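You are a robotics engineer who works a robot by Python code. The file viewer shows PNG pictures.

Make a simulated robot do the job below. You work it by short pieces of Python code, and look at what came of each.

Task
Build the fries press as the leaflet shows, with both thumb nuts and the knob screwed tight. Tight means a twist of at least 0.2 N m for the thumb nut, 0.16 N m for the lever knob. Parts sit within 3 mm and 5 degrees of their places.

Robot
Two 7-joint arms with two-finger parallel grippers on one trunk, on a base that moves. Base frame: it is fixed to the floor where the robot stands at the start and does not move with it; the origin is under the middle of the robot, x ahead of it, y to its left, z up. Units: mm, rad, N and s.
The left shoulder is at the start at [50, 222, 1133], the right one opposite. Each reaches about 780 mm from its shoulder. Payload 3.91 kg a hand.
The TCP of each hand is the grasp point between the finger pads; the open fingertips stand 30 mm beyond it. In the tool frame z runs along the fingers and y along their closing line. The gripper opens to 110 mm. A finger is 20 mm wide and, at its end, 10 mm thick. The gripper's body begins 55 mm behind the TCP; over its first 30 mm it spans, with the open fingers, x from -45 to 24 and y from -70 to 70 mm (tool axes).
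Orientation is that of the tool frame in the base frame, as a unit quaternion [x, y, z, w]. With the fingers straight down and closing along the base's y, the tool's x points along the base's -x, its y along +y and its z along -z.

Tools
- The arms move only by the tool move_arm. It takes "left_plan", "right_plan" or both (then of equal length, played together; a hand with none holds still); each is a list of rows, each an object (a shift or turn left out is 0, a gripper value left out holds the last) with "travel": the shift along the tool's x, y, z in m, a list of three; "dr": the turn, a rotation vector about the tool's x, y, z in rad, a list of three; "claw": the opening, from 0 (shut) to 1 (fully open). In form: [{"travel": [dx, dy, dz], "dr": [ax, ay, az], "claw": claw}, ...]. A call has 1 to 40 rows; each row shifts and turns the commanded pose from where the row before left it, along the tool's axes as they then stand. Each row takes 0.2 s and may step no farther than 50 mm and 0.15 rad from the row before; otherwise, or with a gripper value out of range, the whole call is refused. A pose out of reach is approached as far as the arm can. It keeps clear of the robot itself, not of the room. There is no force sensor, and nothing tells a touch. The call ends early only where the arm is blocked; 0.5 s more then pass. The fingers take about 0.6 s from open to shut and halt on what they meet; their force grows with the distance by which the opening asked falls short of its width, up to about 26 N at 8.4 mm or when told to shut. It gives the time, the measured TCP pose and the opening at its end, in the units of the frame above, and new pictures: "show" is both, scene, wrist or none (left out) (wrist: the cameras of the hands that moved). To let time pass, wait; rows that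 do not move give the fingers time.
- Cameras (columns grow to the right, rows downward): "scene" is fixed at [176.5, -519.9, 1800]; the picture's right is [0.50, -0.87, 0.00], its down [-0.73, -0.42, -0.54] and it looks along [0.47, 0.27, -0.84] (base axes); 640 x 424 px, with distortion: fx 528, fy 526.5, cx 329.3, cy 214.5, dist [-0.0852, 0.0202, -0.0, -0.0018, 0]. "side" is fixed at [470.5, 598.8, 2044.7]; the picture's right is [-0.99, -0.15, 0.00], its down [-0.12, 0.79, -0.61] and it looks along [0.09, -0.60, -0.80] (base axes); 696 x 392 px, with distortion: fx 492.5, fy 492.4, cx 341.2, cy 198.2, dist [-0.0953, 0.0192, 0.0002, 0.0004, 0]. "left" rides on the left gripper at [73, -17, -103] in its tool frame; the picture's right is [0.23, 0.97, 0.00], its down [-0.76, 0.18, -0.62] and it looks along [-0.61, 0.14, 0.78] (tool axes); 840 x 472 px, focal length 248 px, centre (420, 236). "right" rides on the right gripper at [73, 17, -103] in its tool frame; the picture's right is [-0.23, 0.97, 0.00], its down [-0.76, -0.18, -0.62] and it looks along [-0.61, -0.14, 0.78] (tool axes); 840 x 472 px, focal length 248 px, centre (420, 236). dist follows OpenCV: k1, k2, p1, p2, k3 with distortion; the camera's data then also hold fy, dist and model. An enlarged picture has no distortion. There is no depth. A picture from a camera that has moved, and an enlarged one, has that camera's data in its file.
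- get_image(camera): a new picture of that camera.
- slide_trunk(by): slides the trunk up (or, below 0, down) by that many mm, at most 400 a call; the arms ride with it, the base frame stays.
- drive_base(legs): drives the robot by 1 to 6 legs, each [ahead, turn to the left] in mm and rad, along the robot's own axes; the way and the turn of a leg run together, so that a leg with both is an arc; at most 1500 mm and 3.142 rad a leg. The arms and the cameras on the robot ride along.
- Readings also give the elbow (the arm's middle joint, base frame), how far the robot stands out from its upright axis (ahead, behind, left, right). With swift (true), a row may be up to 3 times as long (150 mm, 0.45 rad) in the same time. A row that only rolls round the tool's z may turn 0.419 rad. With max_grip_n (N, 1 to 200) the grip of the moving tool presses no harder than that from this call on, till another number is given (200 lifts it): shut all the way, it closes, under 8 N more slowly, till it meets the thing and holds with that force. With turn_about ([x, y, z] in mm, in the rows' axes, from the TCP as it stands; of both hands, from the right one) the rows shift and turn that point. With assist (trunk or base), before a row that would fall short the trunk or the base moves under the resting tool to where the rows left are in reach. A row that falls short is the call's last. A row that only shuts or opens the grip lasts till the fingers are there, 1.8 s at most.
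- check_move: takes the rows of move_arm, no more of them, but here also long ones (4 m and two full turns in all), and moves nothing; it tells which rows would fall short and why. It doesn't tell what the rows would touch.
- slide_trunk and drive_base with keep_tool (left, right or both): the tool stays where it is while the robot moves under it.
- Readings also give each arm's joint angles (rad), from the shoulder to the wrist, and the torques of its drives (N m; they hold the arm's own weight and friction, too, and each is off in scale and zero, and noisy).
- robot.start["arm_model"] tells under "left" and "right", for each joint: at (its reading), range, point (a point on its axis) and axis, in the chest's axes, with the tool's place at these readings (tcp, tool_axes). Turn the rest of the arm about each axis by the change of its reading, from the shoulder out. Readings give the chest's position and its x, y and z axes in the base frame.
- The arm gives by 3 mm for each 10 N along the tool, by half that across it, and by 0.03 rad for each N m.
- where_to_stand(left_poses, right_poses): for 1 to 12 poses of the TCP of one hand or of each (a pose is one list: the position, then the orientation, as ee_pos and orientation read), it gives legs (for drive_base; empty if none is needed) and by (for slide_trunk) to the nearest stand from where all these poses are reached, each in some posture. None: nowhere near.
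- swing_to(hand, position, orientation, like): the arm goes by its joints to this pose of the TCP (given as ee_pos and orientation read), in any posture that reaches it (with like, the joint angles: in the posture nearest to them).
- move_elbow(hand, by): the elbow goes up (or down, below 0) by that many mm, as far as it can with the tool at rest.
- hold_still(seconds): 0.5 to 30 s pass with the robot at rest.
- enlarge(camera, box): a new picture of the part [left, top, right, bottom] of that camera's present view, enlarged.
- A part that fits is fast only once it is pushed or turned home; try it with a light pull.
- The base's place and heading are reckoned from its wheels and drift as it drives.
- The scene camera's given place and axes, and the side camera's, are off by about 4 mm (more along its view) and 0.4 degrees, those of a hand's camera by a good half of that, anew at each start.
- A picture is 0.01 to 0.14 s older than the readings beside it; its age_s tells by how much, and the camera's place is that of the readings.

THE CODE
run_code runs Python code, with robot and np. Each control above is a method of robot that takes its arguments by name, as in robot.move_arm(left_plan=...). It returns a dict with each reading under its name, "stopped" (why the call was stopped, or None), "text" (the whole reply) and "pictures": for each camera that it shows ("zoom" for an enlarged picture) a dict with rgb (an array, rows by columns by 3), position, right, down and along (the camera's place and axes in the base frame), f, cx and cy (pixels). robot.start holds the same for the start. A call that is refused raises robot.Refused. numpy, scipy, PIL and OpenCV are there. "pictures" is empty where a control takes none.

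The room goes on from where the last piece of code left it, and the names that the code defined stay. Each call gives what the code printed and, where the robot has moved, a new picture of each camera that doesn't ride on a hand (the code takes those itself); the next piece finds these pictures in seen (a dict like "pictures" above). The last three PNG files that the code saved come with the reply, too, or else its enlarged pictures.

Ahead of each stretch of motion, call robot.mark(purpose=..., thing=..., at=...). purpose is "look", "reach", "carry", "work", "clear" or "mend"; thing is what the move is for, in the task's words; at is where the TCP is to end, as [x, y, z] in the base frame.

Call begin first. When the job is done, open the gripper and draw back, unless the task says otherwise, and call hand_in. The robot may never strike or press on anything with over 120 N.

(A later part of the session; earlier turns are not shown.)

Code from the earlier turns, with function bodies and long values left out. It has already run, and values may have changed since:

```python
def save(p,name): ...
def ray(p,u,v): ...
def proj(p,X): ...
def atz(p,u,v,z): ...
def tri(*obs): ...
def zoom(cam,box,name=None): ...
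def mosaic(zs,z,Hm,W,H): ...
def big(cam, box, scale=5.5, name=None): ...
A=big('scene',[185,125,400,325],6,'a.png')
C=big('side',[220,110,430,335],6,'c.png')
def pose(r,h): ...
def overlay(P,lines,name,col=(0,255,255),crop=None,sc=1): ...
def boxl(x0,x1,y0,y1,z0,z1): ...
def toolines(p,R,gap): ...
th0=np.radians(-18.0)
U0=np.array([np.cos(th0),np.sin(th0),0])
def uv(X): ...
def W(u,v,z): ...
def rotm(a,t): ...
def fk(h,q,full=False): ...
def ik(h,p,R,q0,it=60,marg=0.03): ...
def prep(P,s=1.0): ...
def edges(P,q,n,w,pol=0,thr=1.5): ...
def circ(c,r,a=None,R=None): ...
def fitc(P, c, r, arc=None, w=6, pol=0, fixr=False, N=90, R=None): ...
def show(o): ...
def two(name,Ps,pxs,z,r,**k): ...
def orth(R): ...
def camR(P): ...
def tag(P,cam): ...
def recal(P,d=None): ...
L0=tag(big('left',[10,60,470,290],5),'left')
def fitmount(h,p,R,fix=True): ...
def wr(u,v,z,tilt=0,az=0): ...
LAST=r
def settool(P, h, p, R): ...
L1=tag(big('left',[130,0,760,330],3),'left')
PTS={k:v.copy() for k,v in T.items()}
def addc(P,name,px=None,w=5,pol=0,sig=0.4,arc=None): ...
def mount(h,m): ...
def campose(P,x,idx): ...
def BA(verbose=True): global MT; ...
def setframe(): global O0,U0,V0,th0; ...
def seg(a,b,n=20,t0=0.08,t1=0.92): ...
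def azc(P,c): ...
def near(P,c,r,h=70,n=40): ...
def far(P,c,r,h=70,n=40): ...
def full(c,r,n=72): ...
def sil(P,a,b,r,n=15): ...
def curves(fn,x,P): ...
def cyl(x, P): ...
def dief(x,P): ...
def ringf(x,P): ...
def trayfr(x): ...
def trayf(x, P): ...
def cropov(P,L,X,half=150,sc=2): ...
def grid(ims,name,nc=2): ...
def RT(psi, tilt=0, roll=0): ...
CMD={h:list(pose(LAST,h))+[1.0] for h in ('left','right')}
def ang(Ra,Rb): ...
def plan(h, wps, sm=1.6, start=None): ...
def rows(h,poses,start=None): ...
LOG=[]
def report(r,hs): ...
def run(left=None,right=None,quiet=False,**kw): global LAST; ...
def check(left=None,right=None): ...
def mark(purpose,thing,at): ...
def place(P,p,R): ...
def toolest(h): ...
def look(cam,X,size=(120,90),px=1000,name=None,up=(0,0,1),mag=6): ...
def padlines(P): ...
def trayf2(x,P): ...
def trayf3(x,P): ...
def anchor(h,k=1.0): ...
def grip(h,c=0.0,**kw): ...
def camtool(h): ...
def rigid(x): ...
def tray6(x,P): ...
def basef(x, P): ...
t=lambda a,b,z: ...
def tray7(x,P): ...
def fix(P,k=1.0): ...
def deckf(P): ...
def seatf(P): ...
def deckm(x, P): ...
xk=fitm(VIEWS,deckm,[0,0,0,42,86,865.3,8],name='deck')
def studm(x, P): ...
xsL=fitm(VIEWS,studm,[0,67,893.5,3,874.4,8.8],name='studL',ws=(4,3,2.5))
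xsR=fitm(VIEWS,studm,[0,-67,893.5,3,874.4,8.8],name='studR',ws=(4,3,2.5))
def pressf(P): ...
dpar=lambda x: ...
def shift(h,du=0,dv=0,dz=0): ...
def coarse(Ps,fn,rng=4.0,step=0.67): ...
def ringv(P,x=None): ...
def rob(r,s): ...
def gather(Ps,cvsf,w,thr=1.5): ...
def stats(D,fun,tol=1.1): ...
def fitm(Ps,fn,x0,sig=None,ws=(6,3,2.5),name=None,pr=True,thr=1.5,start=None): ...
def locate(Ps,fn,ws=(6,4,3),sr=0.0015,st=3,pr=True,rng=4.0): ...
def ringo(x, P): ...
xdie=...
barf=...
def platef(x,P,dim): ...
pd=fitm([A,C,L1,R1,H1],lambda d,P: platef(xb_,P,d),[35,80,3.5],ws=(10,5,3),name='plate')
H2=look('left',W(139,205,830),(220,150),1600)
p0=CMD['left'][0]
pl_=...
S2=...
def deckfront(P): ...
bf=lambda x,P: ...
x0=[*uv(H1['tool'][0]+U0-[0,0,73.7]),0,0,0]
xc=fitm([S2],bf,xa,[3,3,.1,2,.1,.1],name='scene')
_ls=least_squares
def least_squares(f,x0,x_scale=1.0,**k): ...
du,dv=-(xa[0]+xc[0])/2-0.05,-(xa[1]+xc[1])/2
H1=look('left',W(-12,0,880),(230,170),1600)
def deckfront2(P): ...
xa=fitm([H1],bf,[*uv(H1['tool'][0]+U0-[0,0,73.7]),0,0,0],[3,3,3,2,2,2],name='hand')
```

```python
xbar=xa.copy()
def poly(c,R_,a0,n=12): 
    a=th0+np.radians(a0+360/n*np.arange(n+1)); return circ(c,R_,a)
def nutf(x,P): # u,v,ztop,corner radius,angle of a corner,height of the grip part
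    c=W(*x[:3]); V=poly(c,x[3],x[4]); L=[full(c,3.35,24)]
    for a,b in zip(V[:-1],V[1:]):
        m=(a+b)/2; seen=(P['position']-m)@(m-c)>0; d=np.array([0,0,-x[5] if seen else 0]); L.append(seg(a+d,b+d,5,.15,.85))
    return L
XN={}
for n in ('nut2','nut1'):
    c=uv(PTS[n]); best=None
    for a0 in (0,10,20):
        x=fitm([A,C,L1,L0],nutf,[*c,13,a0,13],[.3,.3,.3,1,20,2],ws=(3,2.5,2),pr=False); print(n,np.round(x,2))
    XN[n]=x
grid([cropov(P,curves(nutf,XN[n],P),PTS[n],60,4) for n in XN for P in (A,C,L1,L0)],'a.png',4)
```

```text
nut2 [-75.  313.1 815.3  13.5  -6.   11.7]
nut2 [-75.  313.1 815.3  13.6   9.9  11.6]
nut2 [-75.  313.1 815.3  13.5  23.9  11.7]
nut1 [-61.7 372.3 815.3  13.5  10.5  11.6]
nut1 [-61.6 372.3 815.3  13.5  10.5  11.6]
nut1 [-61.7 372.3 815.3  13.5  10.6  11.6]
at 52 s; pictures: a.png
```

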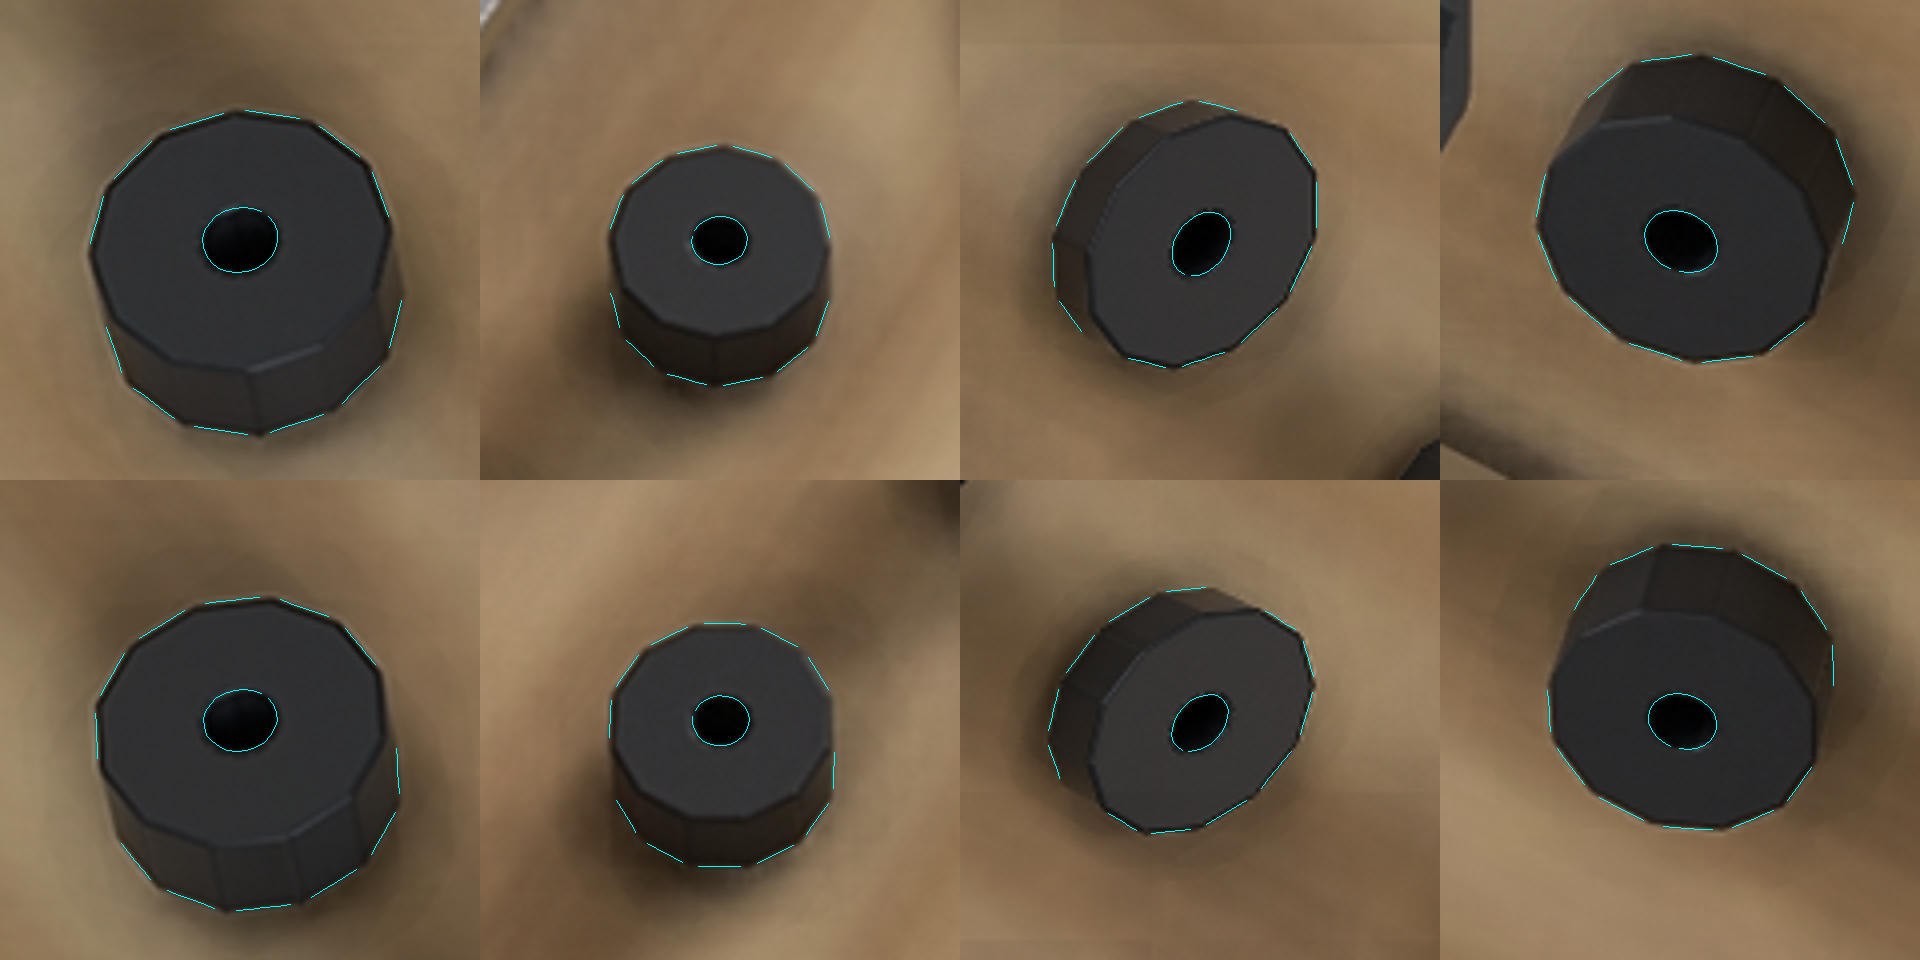

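```python
fix(H1,0.6)
mark('clear','barrel',CMD['left'][0]+[0,0,45]); grip('left',0.62)
xn=XN['nut2']; tg=W(xn[0],xn[1],833.3)
pl_=plan('left',[(W(-1,0,1000),None,None,24),(W(-25,90,990),RT(12),0.5,44),(tg+[0,0,60],RT(38.9),0.36,44),(tg+[0,0,20],None,None,20)],sm=1.8)
print([ (uv(a).round().tolist()) for a,b,c in pl_])
if check(left=pl_):
    mark('reach','thumb nut',tg); run(left=pl_)
    H1=look('left',W(-70,335,812),(150,110),1400)
    locate(H1,lambda P: nutf(XN['nut2'],P)+nutf(XN['nut1'],P))
    overlay(H1,nutf(XN['nut2'],H1)+nutf(XN['nut1'],H1)+padlines(H1),'a.png')
    S2=look('scene',W(0,0,900),(240,200),1200)
    xbar=fitm([S2],bf,[0,0,879.6,0,0,0],[3,3,.1,2,.1,.1],name='barrel')
    overlay(S2,bf(xbar,S2)+deckfront2(S2),'b.png')
```

```text
left t 52.7 at [  0.3   1.3 953.4] err [1.4 1.1 0.5] rot [-0.32, 0.17, 0.01] gap 67.6 q [1.58, -0.27, -1.54, 1.19, 1.57, -1.6, 1.34] elb [ -87.  273. 1135.] tq7 -0.05
  base [225.7, -207.6, -0.173] chest [224.8, -209.4, 1133.7] stopped None
[[-1.0, 0.0, 960.0], [-1.0, 0.0, 978.0], [-4.0, 11.0, 994.0], [-12.0, 43.0, 995.0], [-23.0, 83.0, 989.0], [-32.0, 122.0, 976.0], [-41.0, 160.0, 960.0], [-49.0, 198.0, 943.0], [-58.0, 236.0, 927.0], [-66.0, 274.0, 910.0], [-73.0, 304.0, 893.0], [-75.0, 313.0, 874.0], [-75.0, 313.0, 859.0], [-75.0, 313.0, 853.0]]
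14 rows: every row is in reach
left t 56.0 at [-74.9 313.  854.3] err [ 0.1 -0.1  1. ] rot [-0.04, 0.23, -0.31] gap 40.4 q [1.35, 0.83, -1.66, 2.13, 1.31, -1.44, 1.86] elb [-198.  569. 1087.] tq7 -0.09
  base [225.7, -207.6, -0.173] chest [224.6, -209.3, 1135.1] stopped None
true [-75.5 312.6 853.7] -read [-0.6 -0.4 -0.6] -cam [-1.6 -0.9  1.1] -cmd [-0.5 -0.5  0.4] rot [-0.01, 0.0, 0.0] 22/24 5/5 5/5 5/5 5/5 5/5 5/5 5/5 5/5 5/5 2/5 5/5 5/5 10/24 5/5 4/5 1/5 2/5 1/5 0/5 0/5 2/5 5/5 5/5 5/5 5/5
barrel [-0.33, 0.09, 879.61, -0.06, 0.01, -0.08] 24/30 20/30 60/60 40/40 20/20 0/20
at 56 s; pictures: scene, side, a.png, b.png
```

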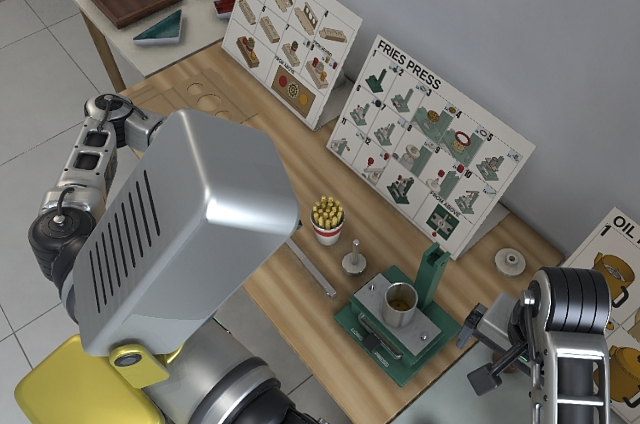

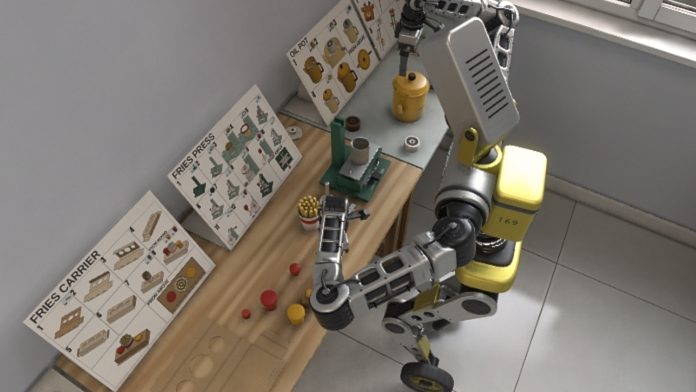

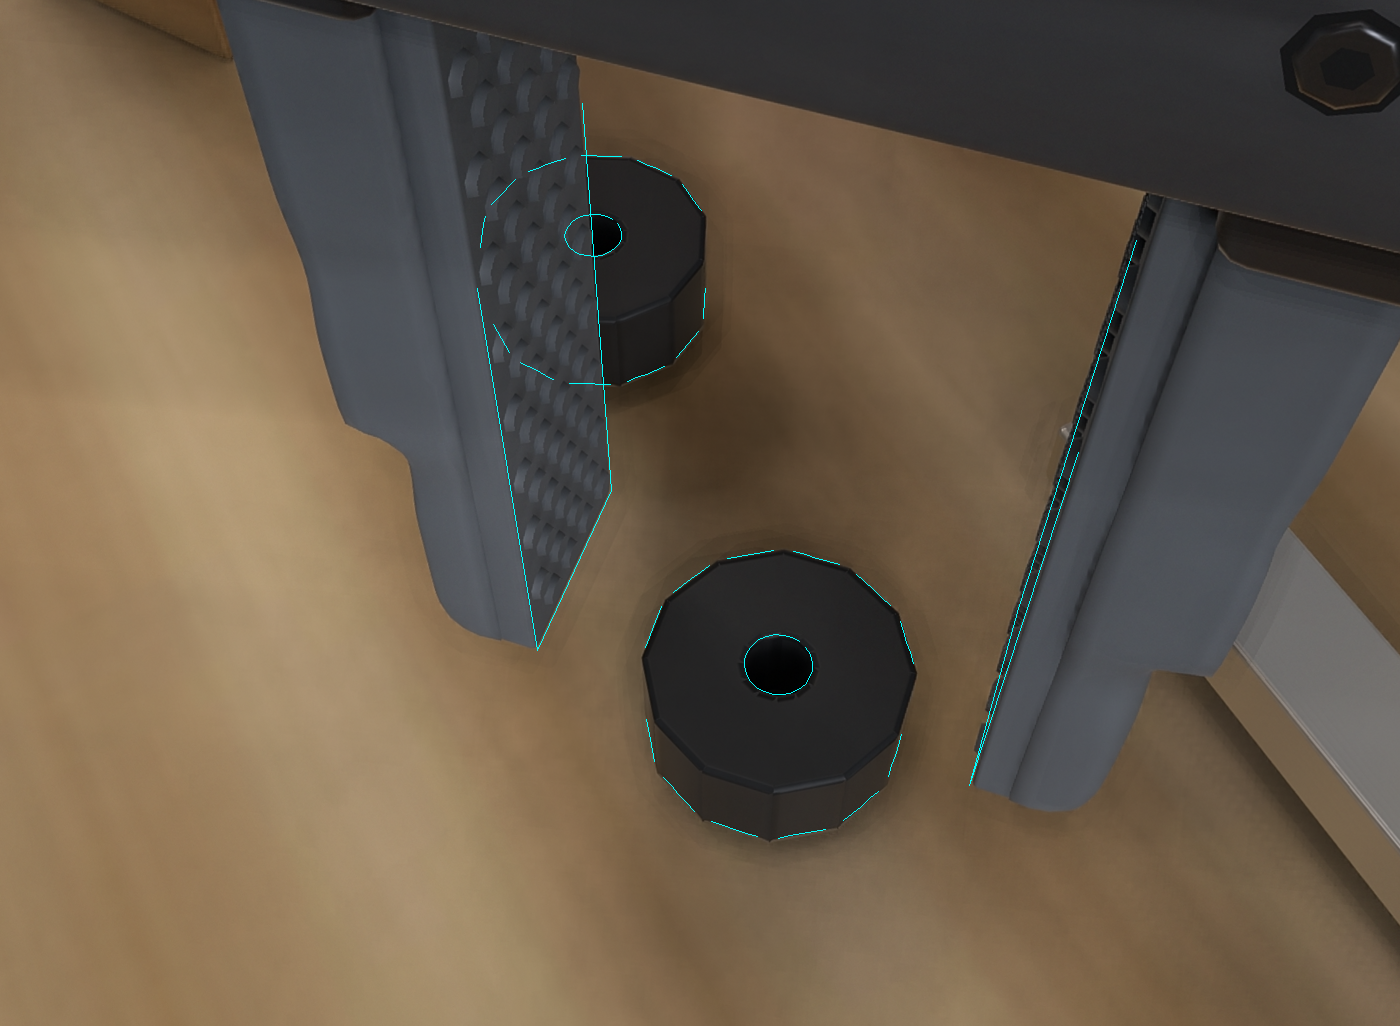

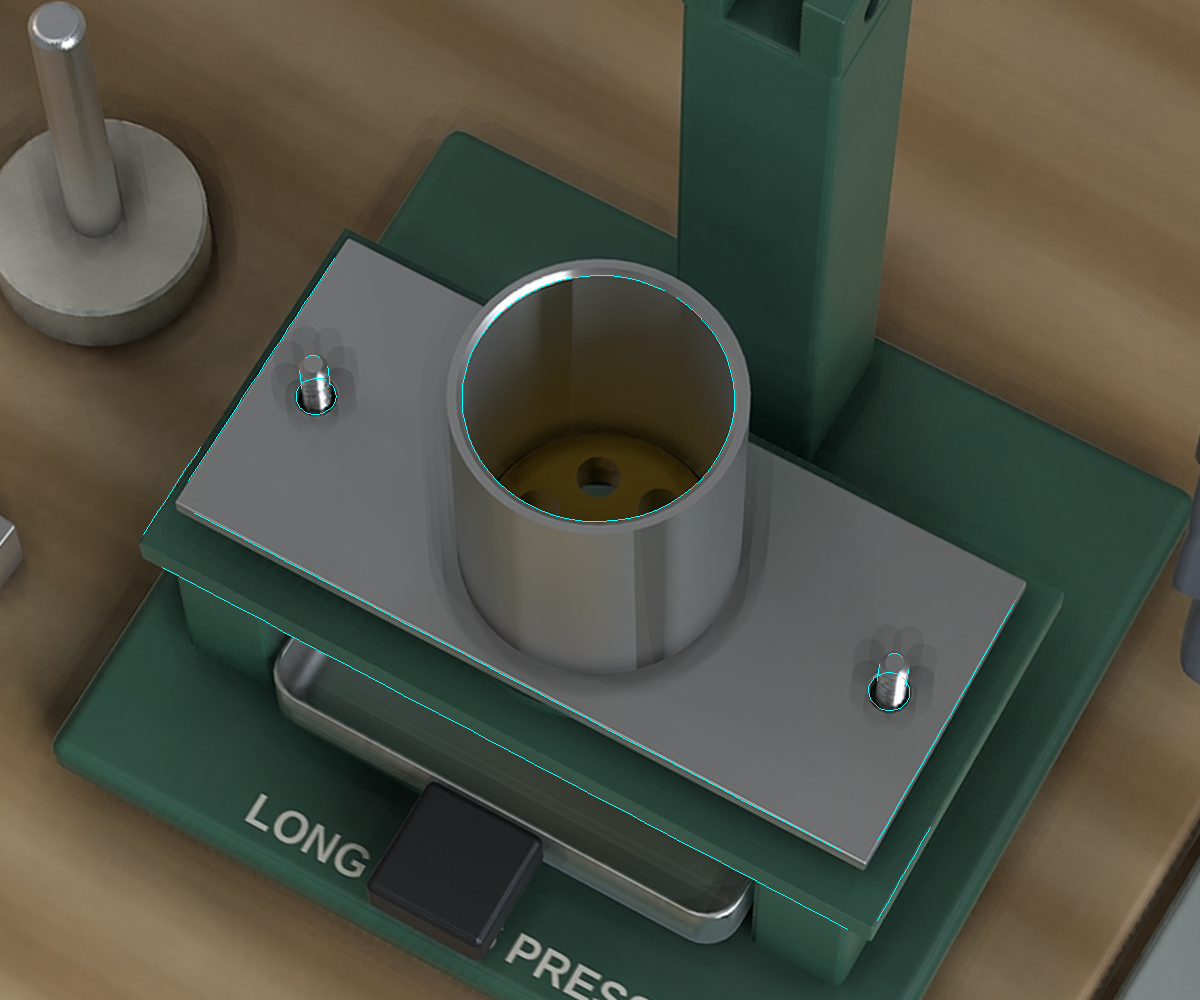

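```python
fix(H1)
run(left=plan('left',[(tg-[0,0,0.5],None,0.32,11)],sm=1.0),quiet=True); grip('left')
H2=look('left',W(-75,320,812),(110,90),1100)
p,R=locate(H2,lambda P: nutf(XN['nut2'],P),rng=3)
print('nut in tool',R.T@(W(*xn[:3])-p))
overlay(H2,nutf(XN['nut2'],H2)+padlines(H2),'a.png')
```

```text
left t 57.6 at [-74.7 314.5 831.5] err [ 0.2  1.4 -1.3] rot [-0.04, 0.23, 0.05] gap 25.3 q [1.3, 0.83, -1.68, 2.1, 1.26, -1.4, 1.86] elb [-198.  570. 1078.] tq7 -0.12
  base [225.7, -207.6, -0.173] chest [224.6, -209.3, 1135.1] stopped None
true [-75.4 312.3 832.5] -read [-0.6 -2.2  1. ] -cam [-0.8 -3.5  0.2] -cmd [-0.4 -0.8 -0.3] rot [-0.0, -0.01, 0.0] 21/24 5/5 5/5 5/5 5/5 5/5 5/5 5/5 5/5 5/5 2/5 5/5 5/5
nut in tool [-0.9  0.3 17.2]
at 58 s; pictures: scene, side, a.png
```

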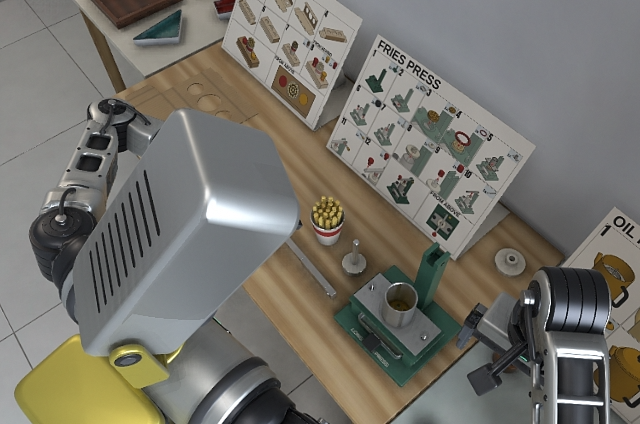

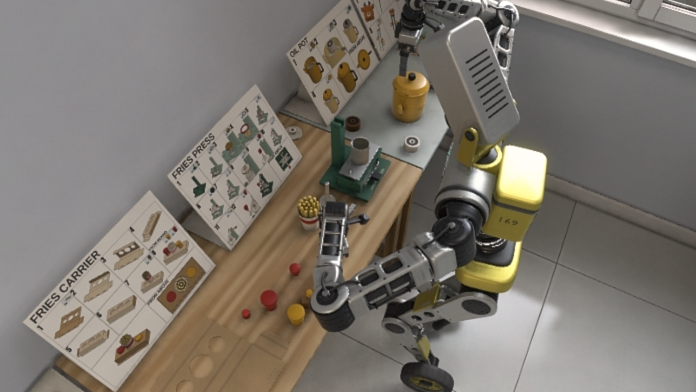

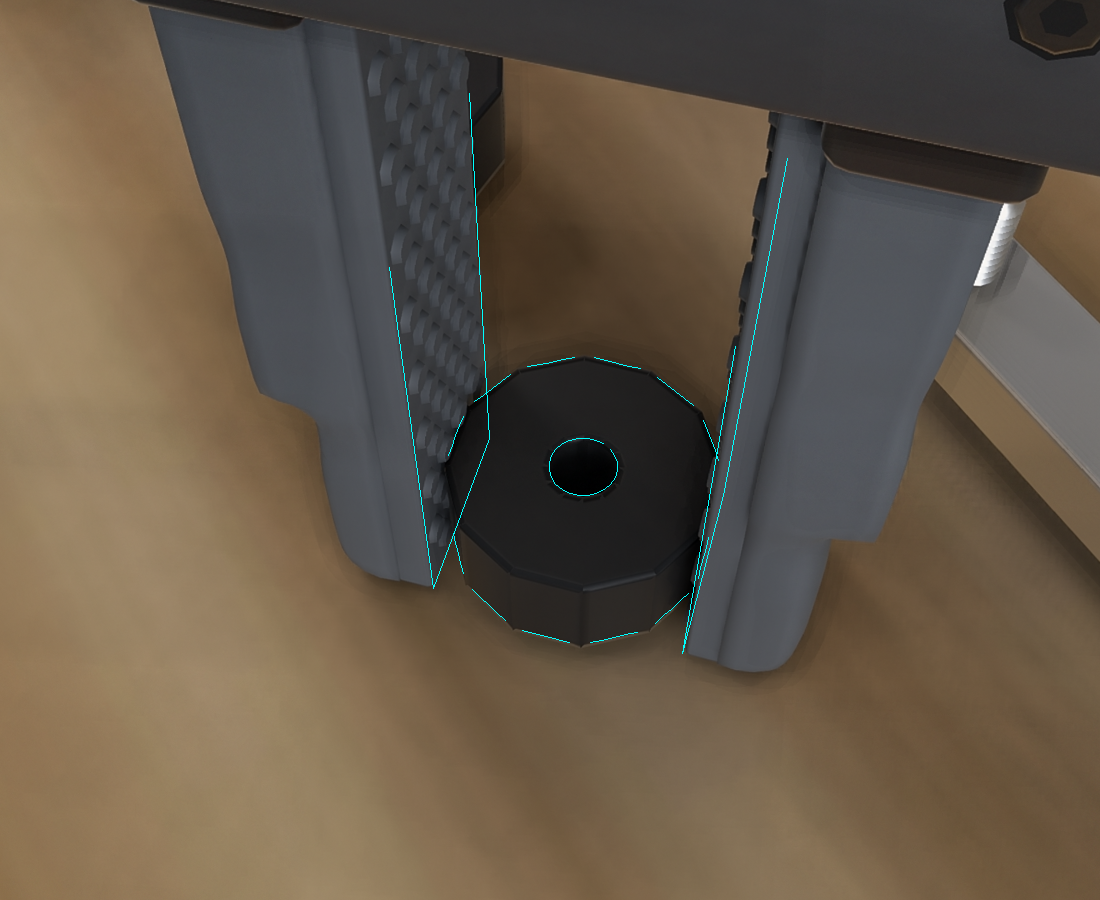

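```python
NT=R.T@(W(*xn[:3])-p); fix(H2,0.5)
Rn=RT(68.9); SL=np.array([-0.03,67.0]); SR=np.array([-0.14,-67.04])
tg=W(*SL,894.5+17+5)-Rn@NT
p0=CMD['left'][0]
pl_=plan('left',[(p0+[0,0,40],None,None,24),(W(-55,190,955),RT(55),None,42),(tg+[0,0,26],Rn,None,40),(tg,None,None,14)],sm=1.8)
print([ (uv(a).round().tolist()) for a,b,c in pl_])
if check(left=pl_):
    mark('carry','thumb nut',tg-[0,0,8]); run(left=pl_); print(LAST['text'].split('\n')[13])
    H1=look('left',W(-10,60,890),(150,130),1400)
    S2=look('scene',W(0,67,900),(110,100),800)
    p,R=H1['tool']; x0=[*uv(p+R@NT),13.5,23.9+30,11.7]
    overlay(H1,nutf(x0,H1)+bf(xbar,H1)+pressf(H1),'a.png'); overlay(S2,nutf(x0,S2)+bf(xbar,S2)+pressf(S2),'b.png')
```

```text
[[-75.0, 313.0, 839.0], [-75.0, 312.0, 857.0], [-73.0, 299.0, 879.0], [-68.0, 270.0, 901.0], [-63.0, 238.0, 923.0], [-57.0, 206.0, 943.0], [-47.0, 172.0, 955.0], [-32.0, 138.0, 957.0], [-17.0, 104.0, 958.0], [-5.0, 76.0, 957.0], [-0.0, 66.0, 948.0], [-0.0, 66.0, 937.0], [-0.0, 66.0, 934.0]]
13 rows: every row is in reach
left t 60.6 at [  1.7  67.7 931.1] err [ 1.7  1.6 -2.6] rot [-0.21, -0.1, -0.08] gap 25.3 q [1.52, -0.04, -1.55, 1.44, 1.51, -1.58, 2.55] elb [ -79.  346. 1122.] tq7 -0.12
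  base [225.7, -207.6, -0.173] chest [223.9, -208.9, 1135.7] stopped None
left joints allow a turn about the tool's z of: [5.411, -0.524]
at 61 s; pictures: scene, side, a.png, b.png
```

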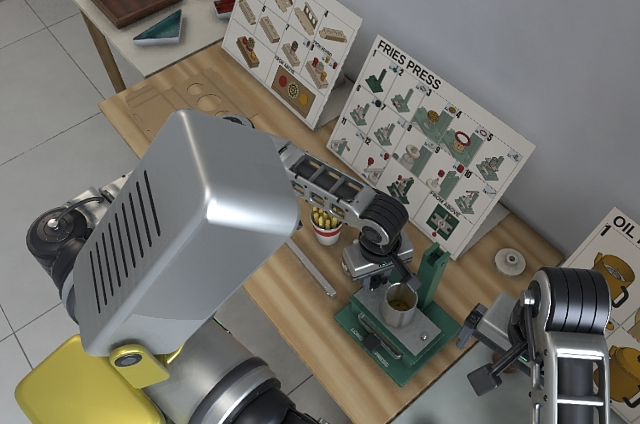

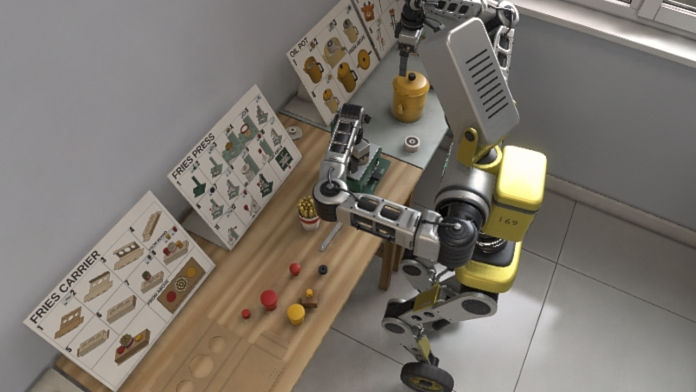

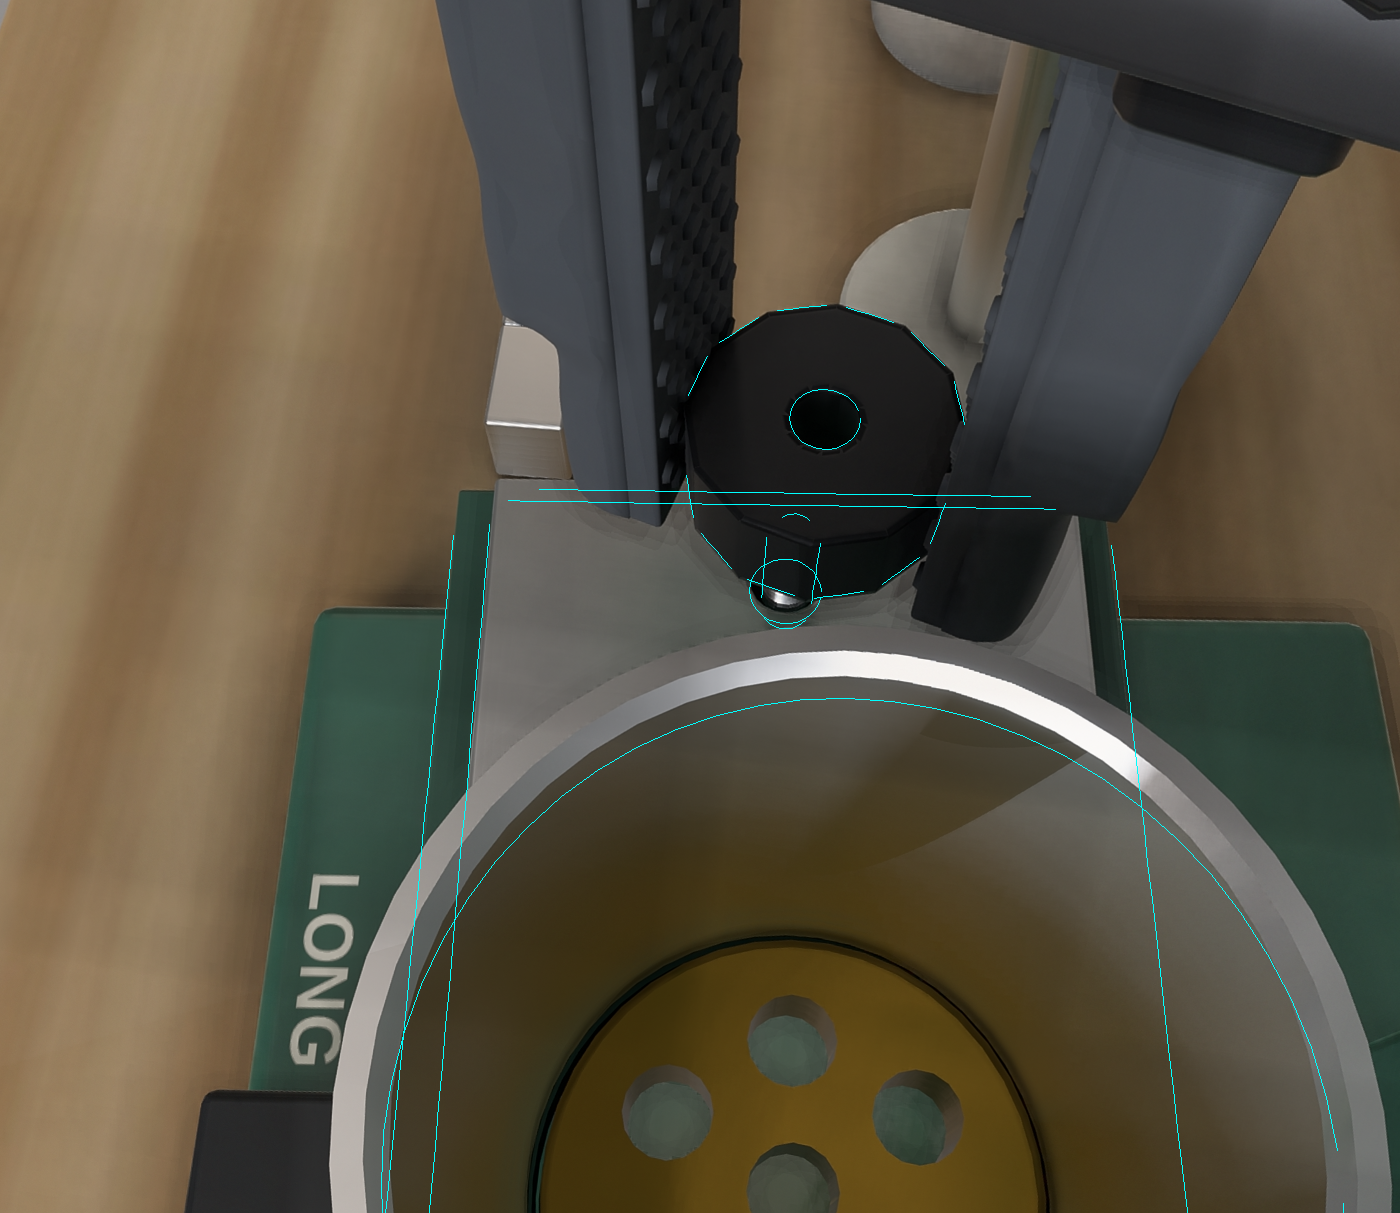

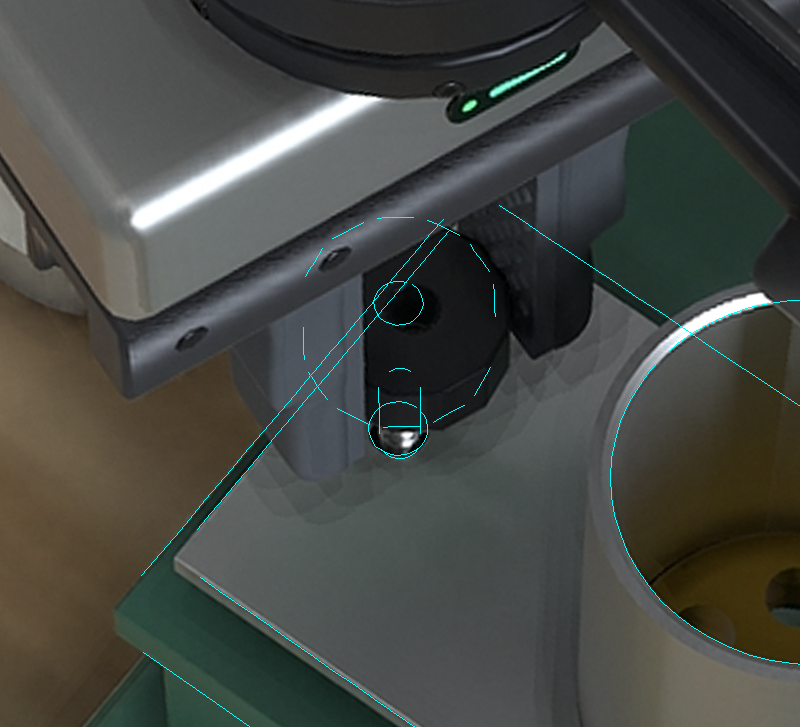

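```python
H1=look('left',W(-8,30,890),(170,190),1400)
def topf(P,side=1):
    t=rigid(xbar); a,b=34.85,80.0; v0,v1=(35,78) if side>0 else (-78,-35)
    L=[barf(xbar,P)[2],seg(t(-a,v0,0),t(-a,v1,0),20),seg(t(a,v0,0),t(a,v1,0),20),seg(t(-a,side*b,0),t(a,side*b,0),24)]
    return L
locate(H1,lambda P: topf(P)+dief(dpar(xdie),P)[2:],rng=4)
p,R=H1['tool']
nf=lambda x,P: nutf([*x[:3],13.5,x[3],11.7],P)
xa=fitm([H1],nf,[*uv(p+R@NT),53.9],[2,2,2,5],name='hand'); xc=fitm([S2],nf,xa,[2,2,.1,.3],name='scene',ws=(4,3,2))
overlay(H1,nf(xa,H1)+topf(H1)+dief(dpar(xdie),H1)[2:]+studm(xsL,H1)[:2],'a.png'); overlay(S2,nf(xa,S2),'b.png')
```

```text
true [  1.8  65.6 932.5] -read [ 0.1 -2.1  1.4] -cam [-0.8 -1.2  0.6] -cmd [ 1.8 -0.5 -1.1] rot [-0.01, 0.01, 0.01] 46/60 18/20 1/20 3/24 17/20 17/20 19/20 16/20 14/20 12/20 14/20
hand [1.77, 65.91, 916.15, 54.17] 18/24 5/5 5/5 5/5 4/5 4/5 5/5 5/5 5/5 5/5 0/5 4/5 5/5
scene [1.59, 65.9, 916.15, 54.15] 16/24 1/5 1/5 0/5 1/5 2/5 4/5 5/5 5/5 3/5 4/5 5/5 4/5
at 61 s; pictures: a.png, b.png
```

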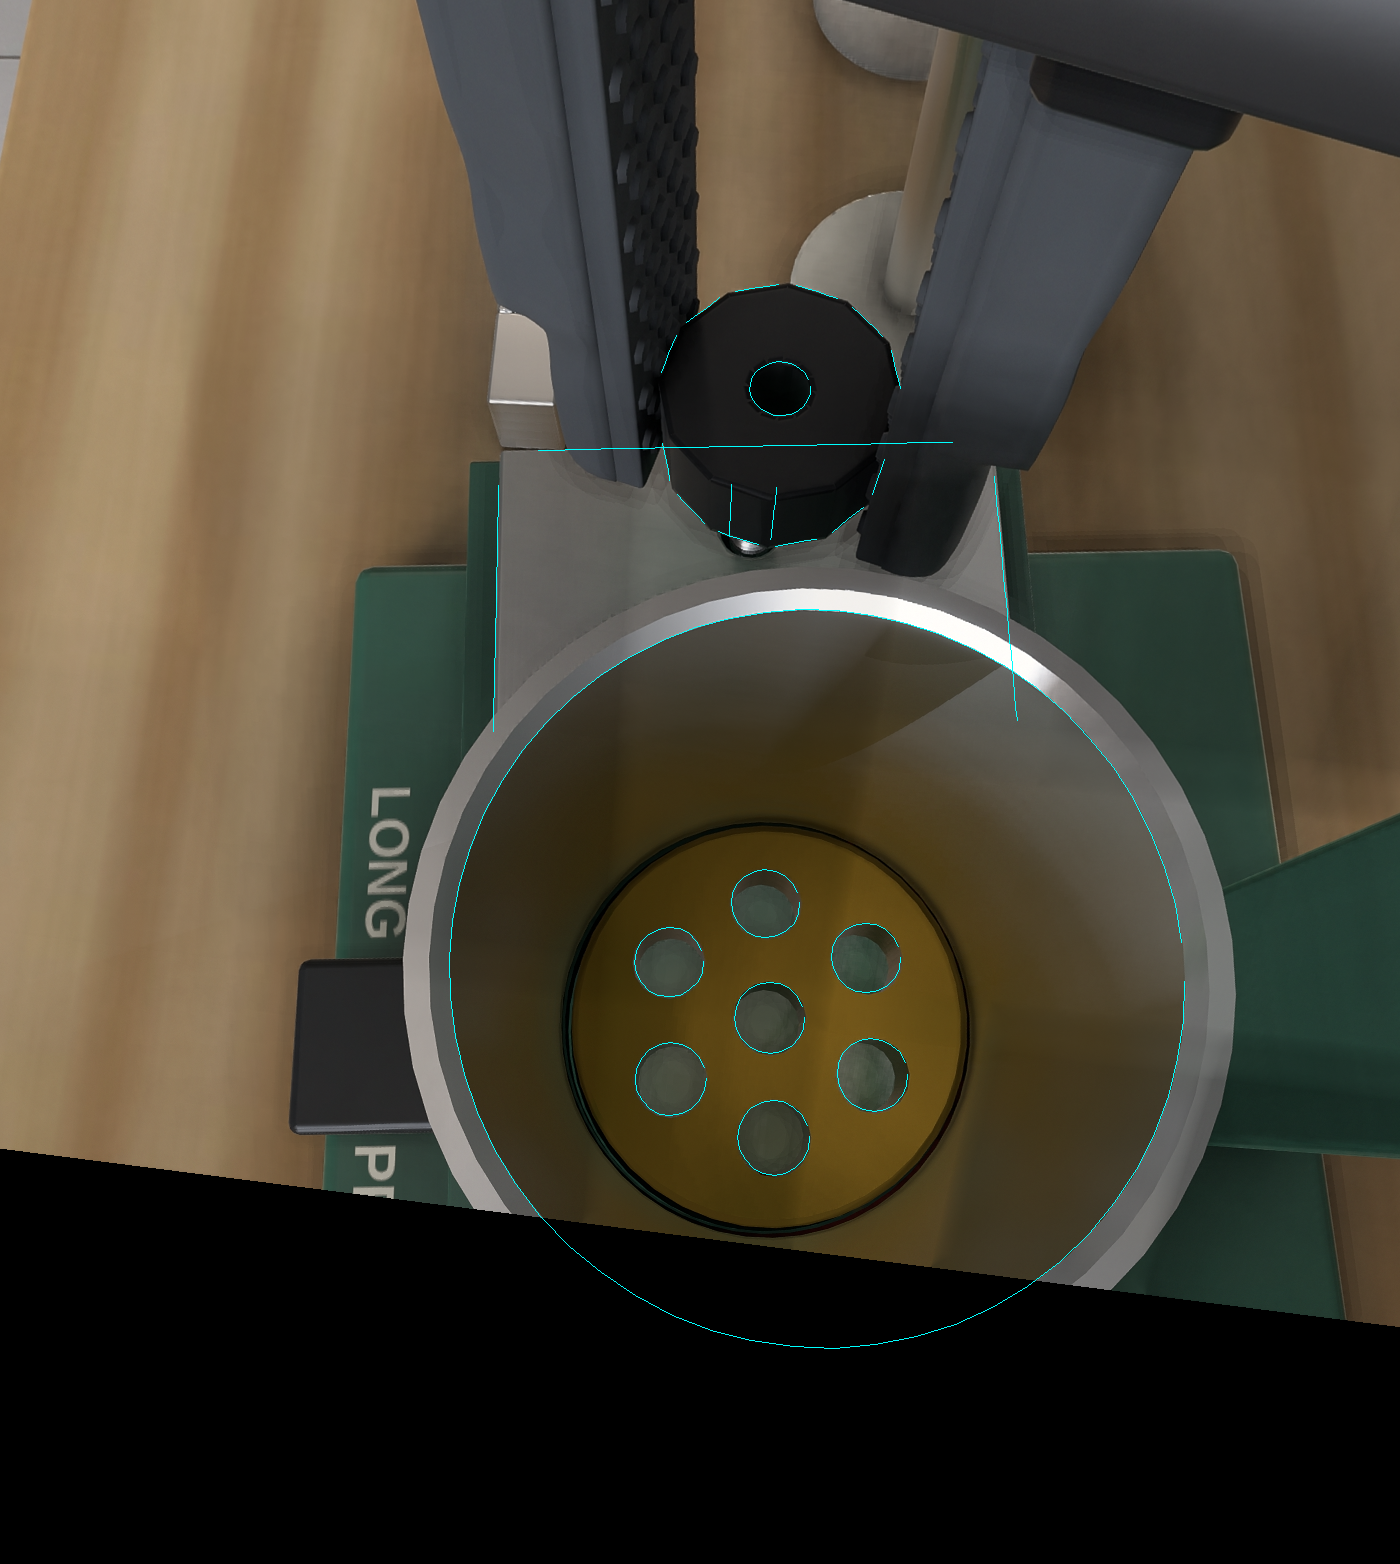

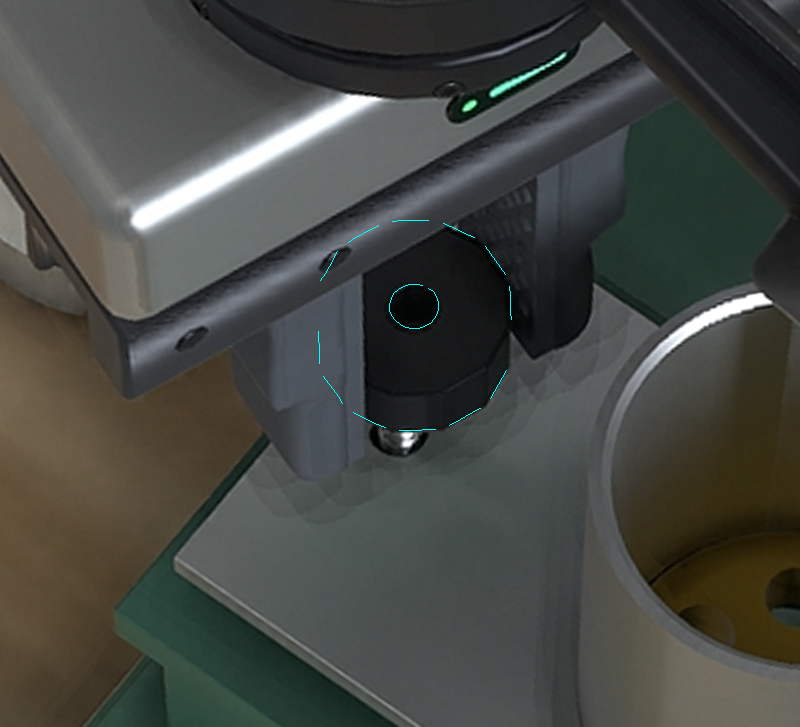

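```python
fix(H1)
du,dv=SL[0]-1.7,SL[1]-65.9
run(left=plan('left',[(shift('left',du,dv,-1.5),None,None,2.5),(shift('left',du,dv,-8.7),None,None,3)],sm=1.0))
def nutlook(S,ang0,fn,size=(170,190),at=None,rng=4):
    H=look('left',at if at is not None else W(-8,30,890),size,1400)
    p,R=locate(H,fn,rng=rng)
    x=fitm([H],nf,[*uv(p+R@NT),ang0],[2,2,2,10],name='nut',ws=(10,5,3,2.5)); print('  in tool',R.T@(W(*x[:3])-p))
    overlay(H,nf(x,H)+fn(H),'a.png'); return H,x
H1,xa=nutlook(SL,54,lambda P: topf(P)+dief(dpar(xdie),P)[2:])
print(LAST['left_joint torques'],LOG[-2][0]['left_joint torques'])
```

```text
left t 61.9 at [ -0.6  69.1 923.3] err [-0.6  2.4 -0.5] rot [-0.26, 0.0, -0.08] gap 25.3 q [1.5, -0.04, -1.56, 1.45, 1.5, -1.57, 2.56] elb [ -79.  346. 1114.] tq7 -0.05
  base [225.7, -207.6, -0.173] chest [223.9, -209.0, 1135.7] stopped None
true [ -0.5  67.3 924.6] -read [ 0.2 -1.8  1.3] -cam [ 0.5 -2.3 -0.5] -cmd [-0.5  0.6  0.7] rot [-0.01, -0.01, -0.02] 44/60 19/20 9/20 2/24 17/20 16/20 18/20 16/20 13/20 12/20 14/20
nut [-0.46, 67.63, 908.13, 54.2] 14/24 5/5 5/5 5/5 4/5 4/5 5/5 5/5 4/5 5/5 2/5 4/5 5/5
  in tool [-0.4  0.2 16.4]
[9.76, -0.95, 6.91, 0.78, 0.09, -0.15, -0.05] [9.69, -1.05, 7.45, 0.49, 0.05, -0.04, -0.12]
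at 62 s; pictures: scene, side, a.png
```

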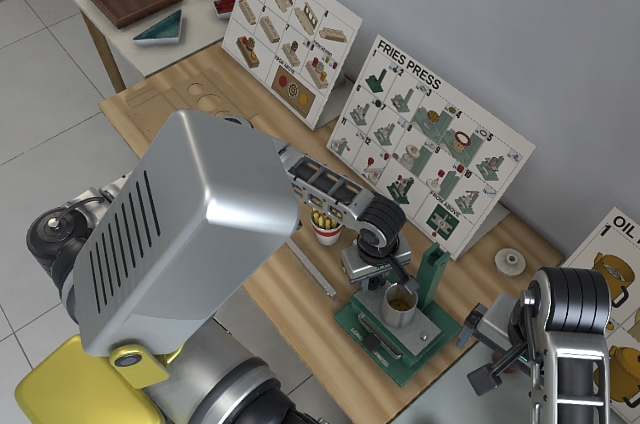

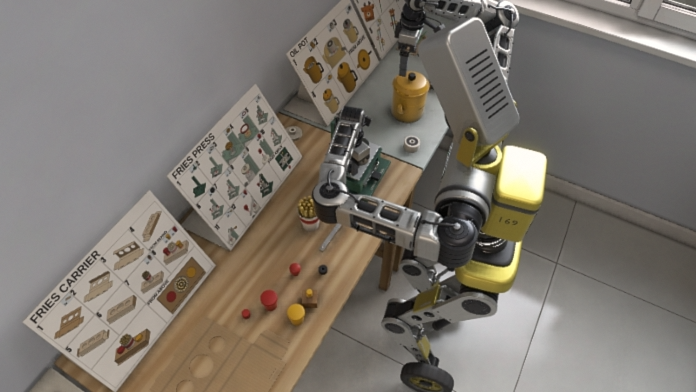

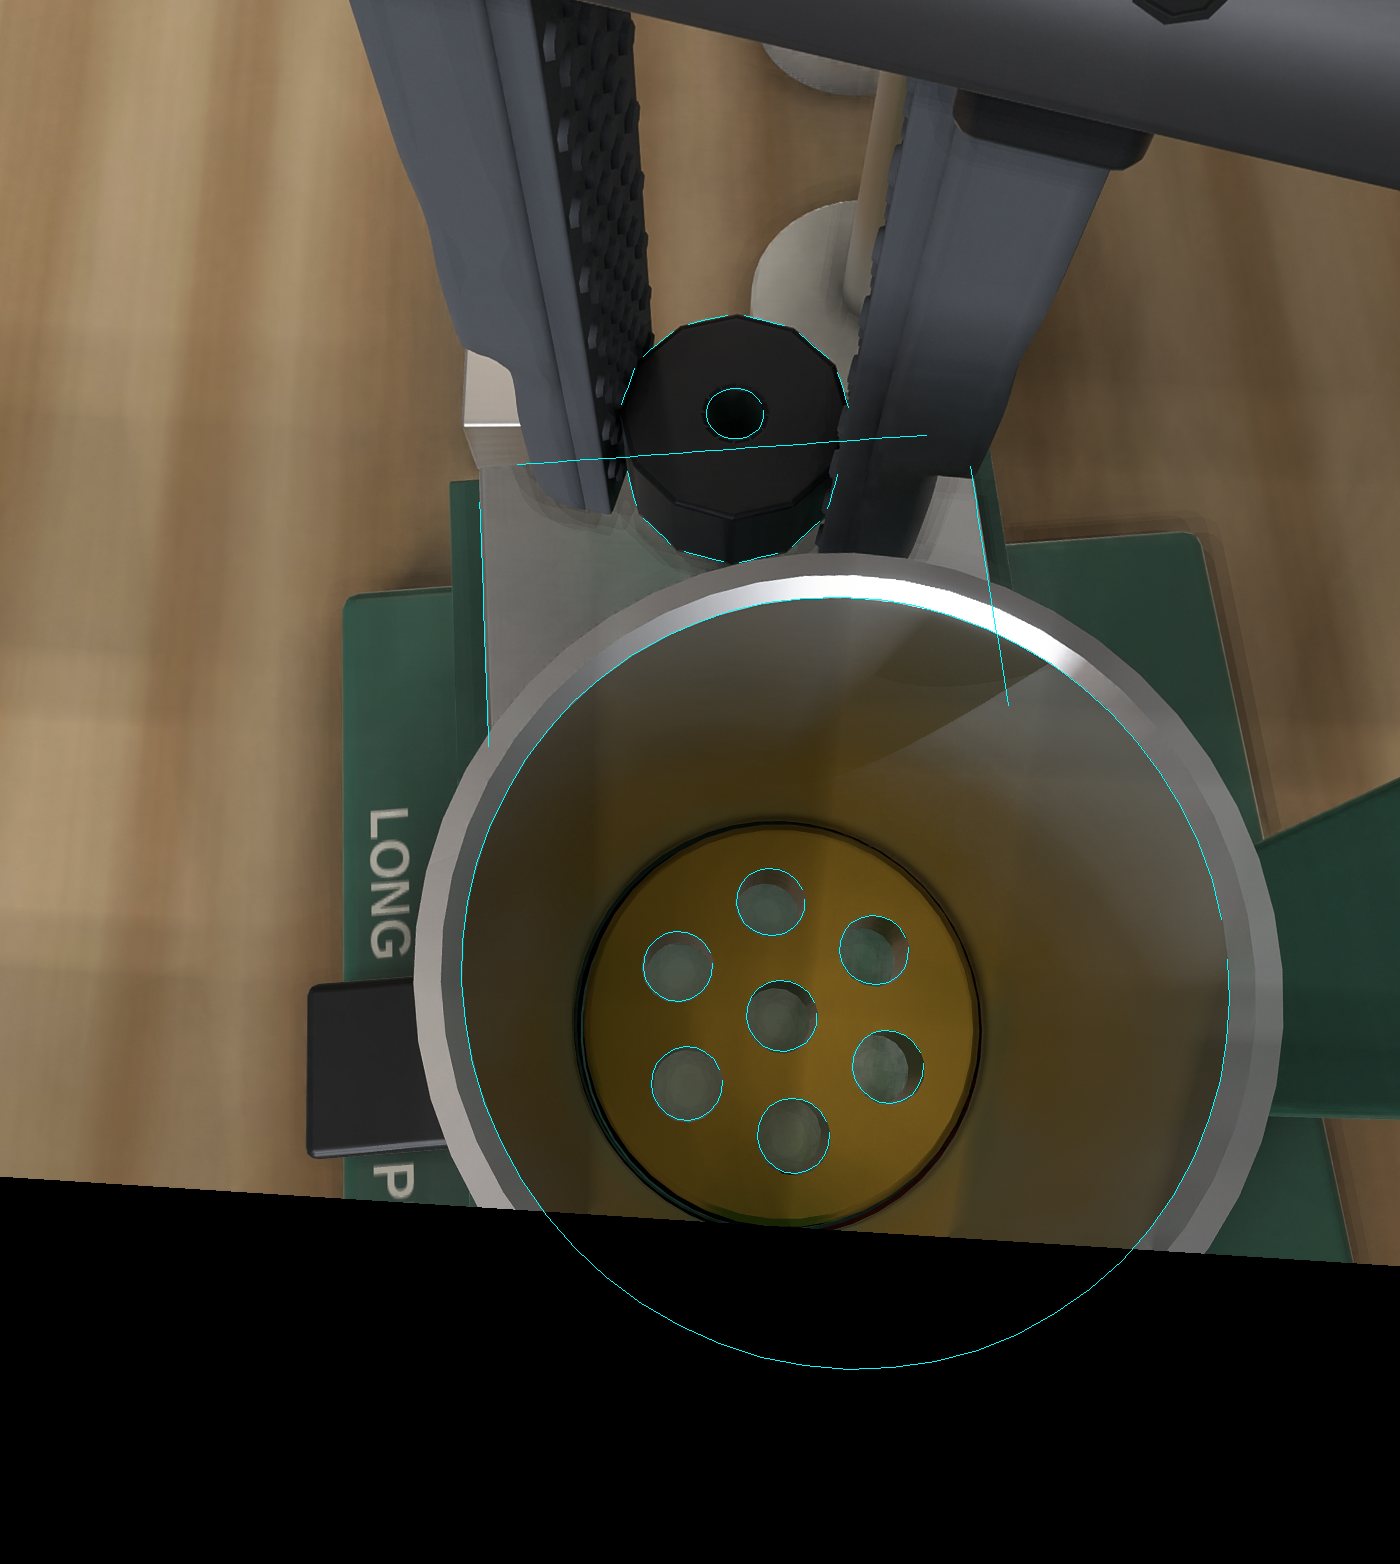

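```python
NT=np.array([-0.4,0.2,16.4])
run(left=plan('left',[(shift('left',0.3,-0.4,-4.5),None,None,3)],sm=1.0))
H1,xa=nutlook(SL,54,lambda P: topf(P)+dief(dpar(xdie),P)[2:])
print(LAST['left_joint torques'])
```

```text
left t 62.7 at [ -1.   68.5 920.6] err [-1.3  2.2  1.3] rot [-0.26, 0.0, -0.08] gap 25.3 q [1.5, -0.04, -1.57, 1.45, 1.49, -1.56, 2.56] elb [ -82.  349. 1112.] tq7 -0.05
  base [225.7, -207.6, -0.173] chest [223.8, -208.9, 1135.7] stopped None
true [ -0.3  67.3 920.9] -read [ 0.7 -1.2  0.3] -cam [-0.6 -1.9  0.1] -cmd [-0.6  1.   1.6] rot [-0.01, -0.02, -0.02] 44/60 17/20 8/20 4/24 14/20 15/20 17/20 16/20 13/20 12/20 13/20
nut [-0.27, 67.93, 904.11, 53.41] 16/24 5/5 5/5 5/5 4/5 5/5 5/5 1/5 0/5 2/5 1/5 4/5 5/5
  in tool [-0.7  0.2 16.8]
[9.7, -1.4, 6.81, 0.53, 0.01, -0.01, -0.05]
at 63 s; pictures: scene, side, a.png
```

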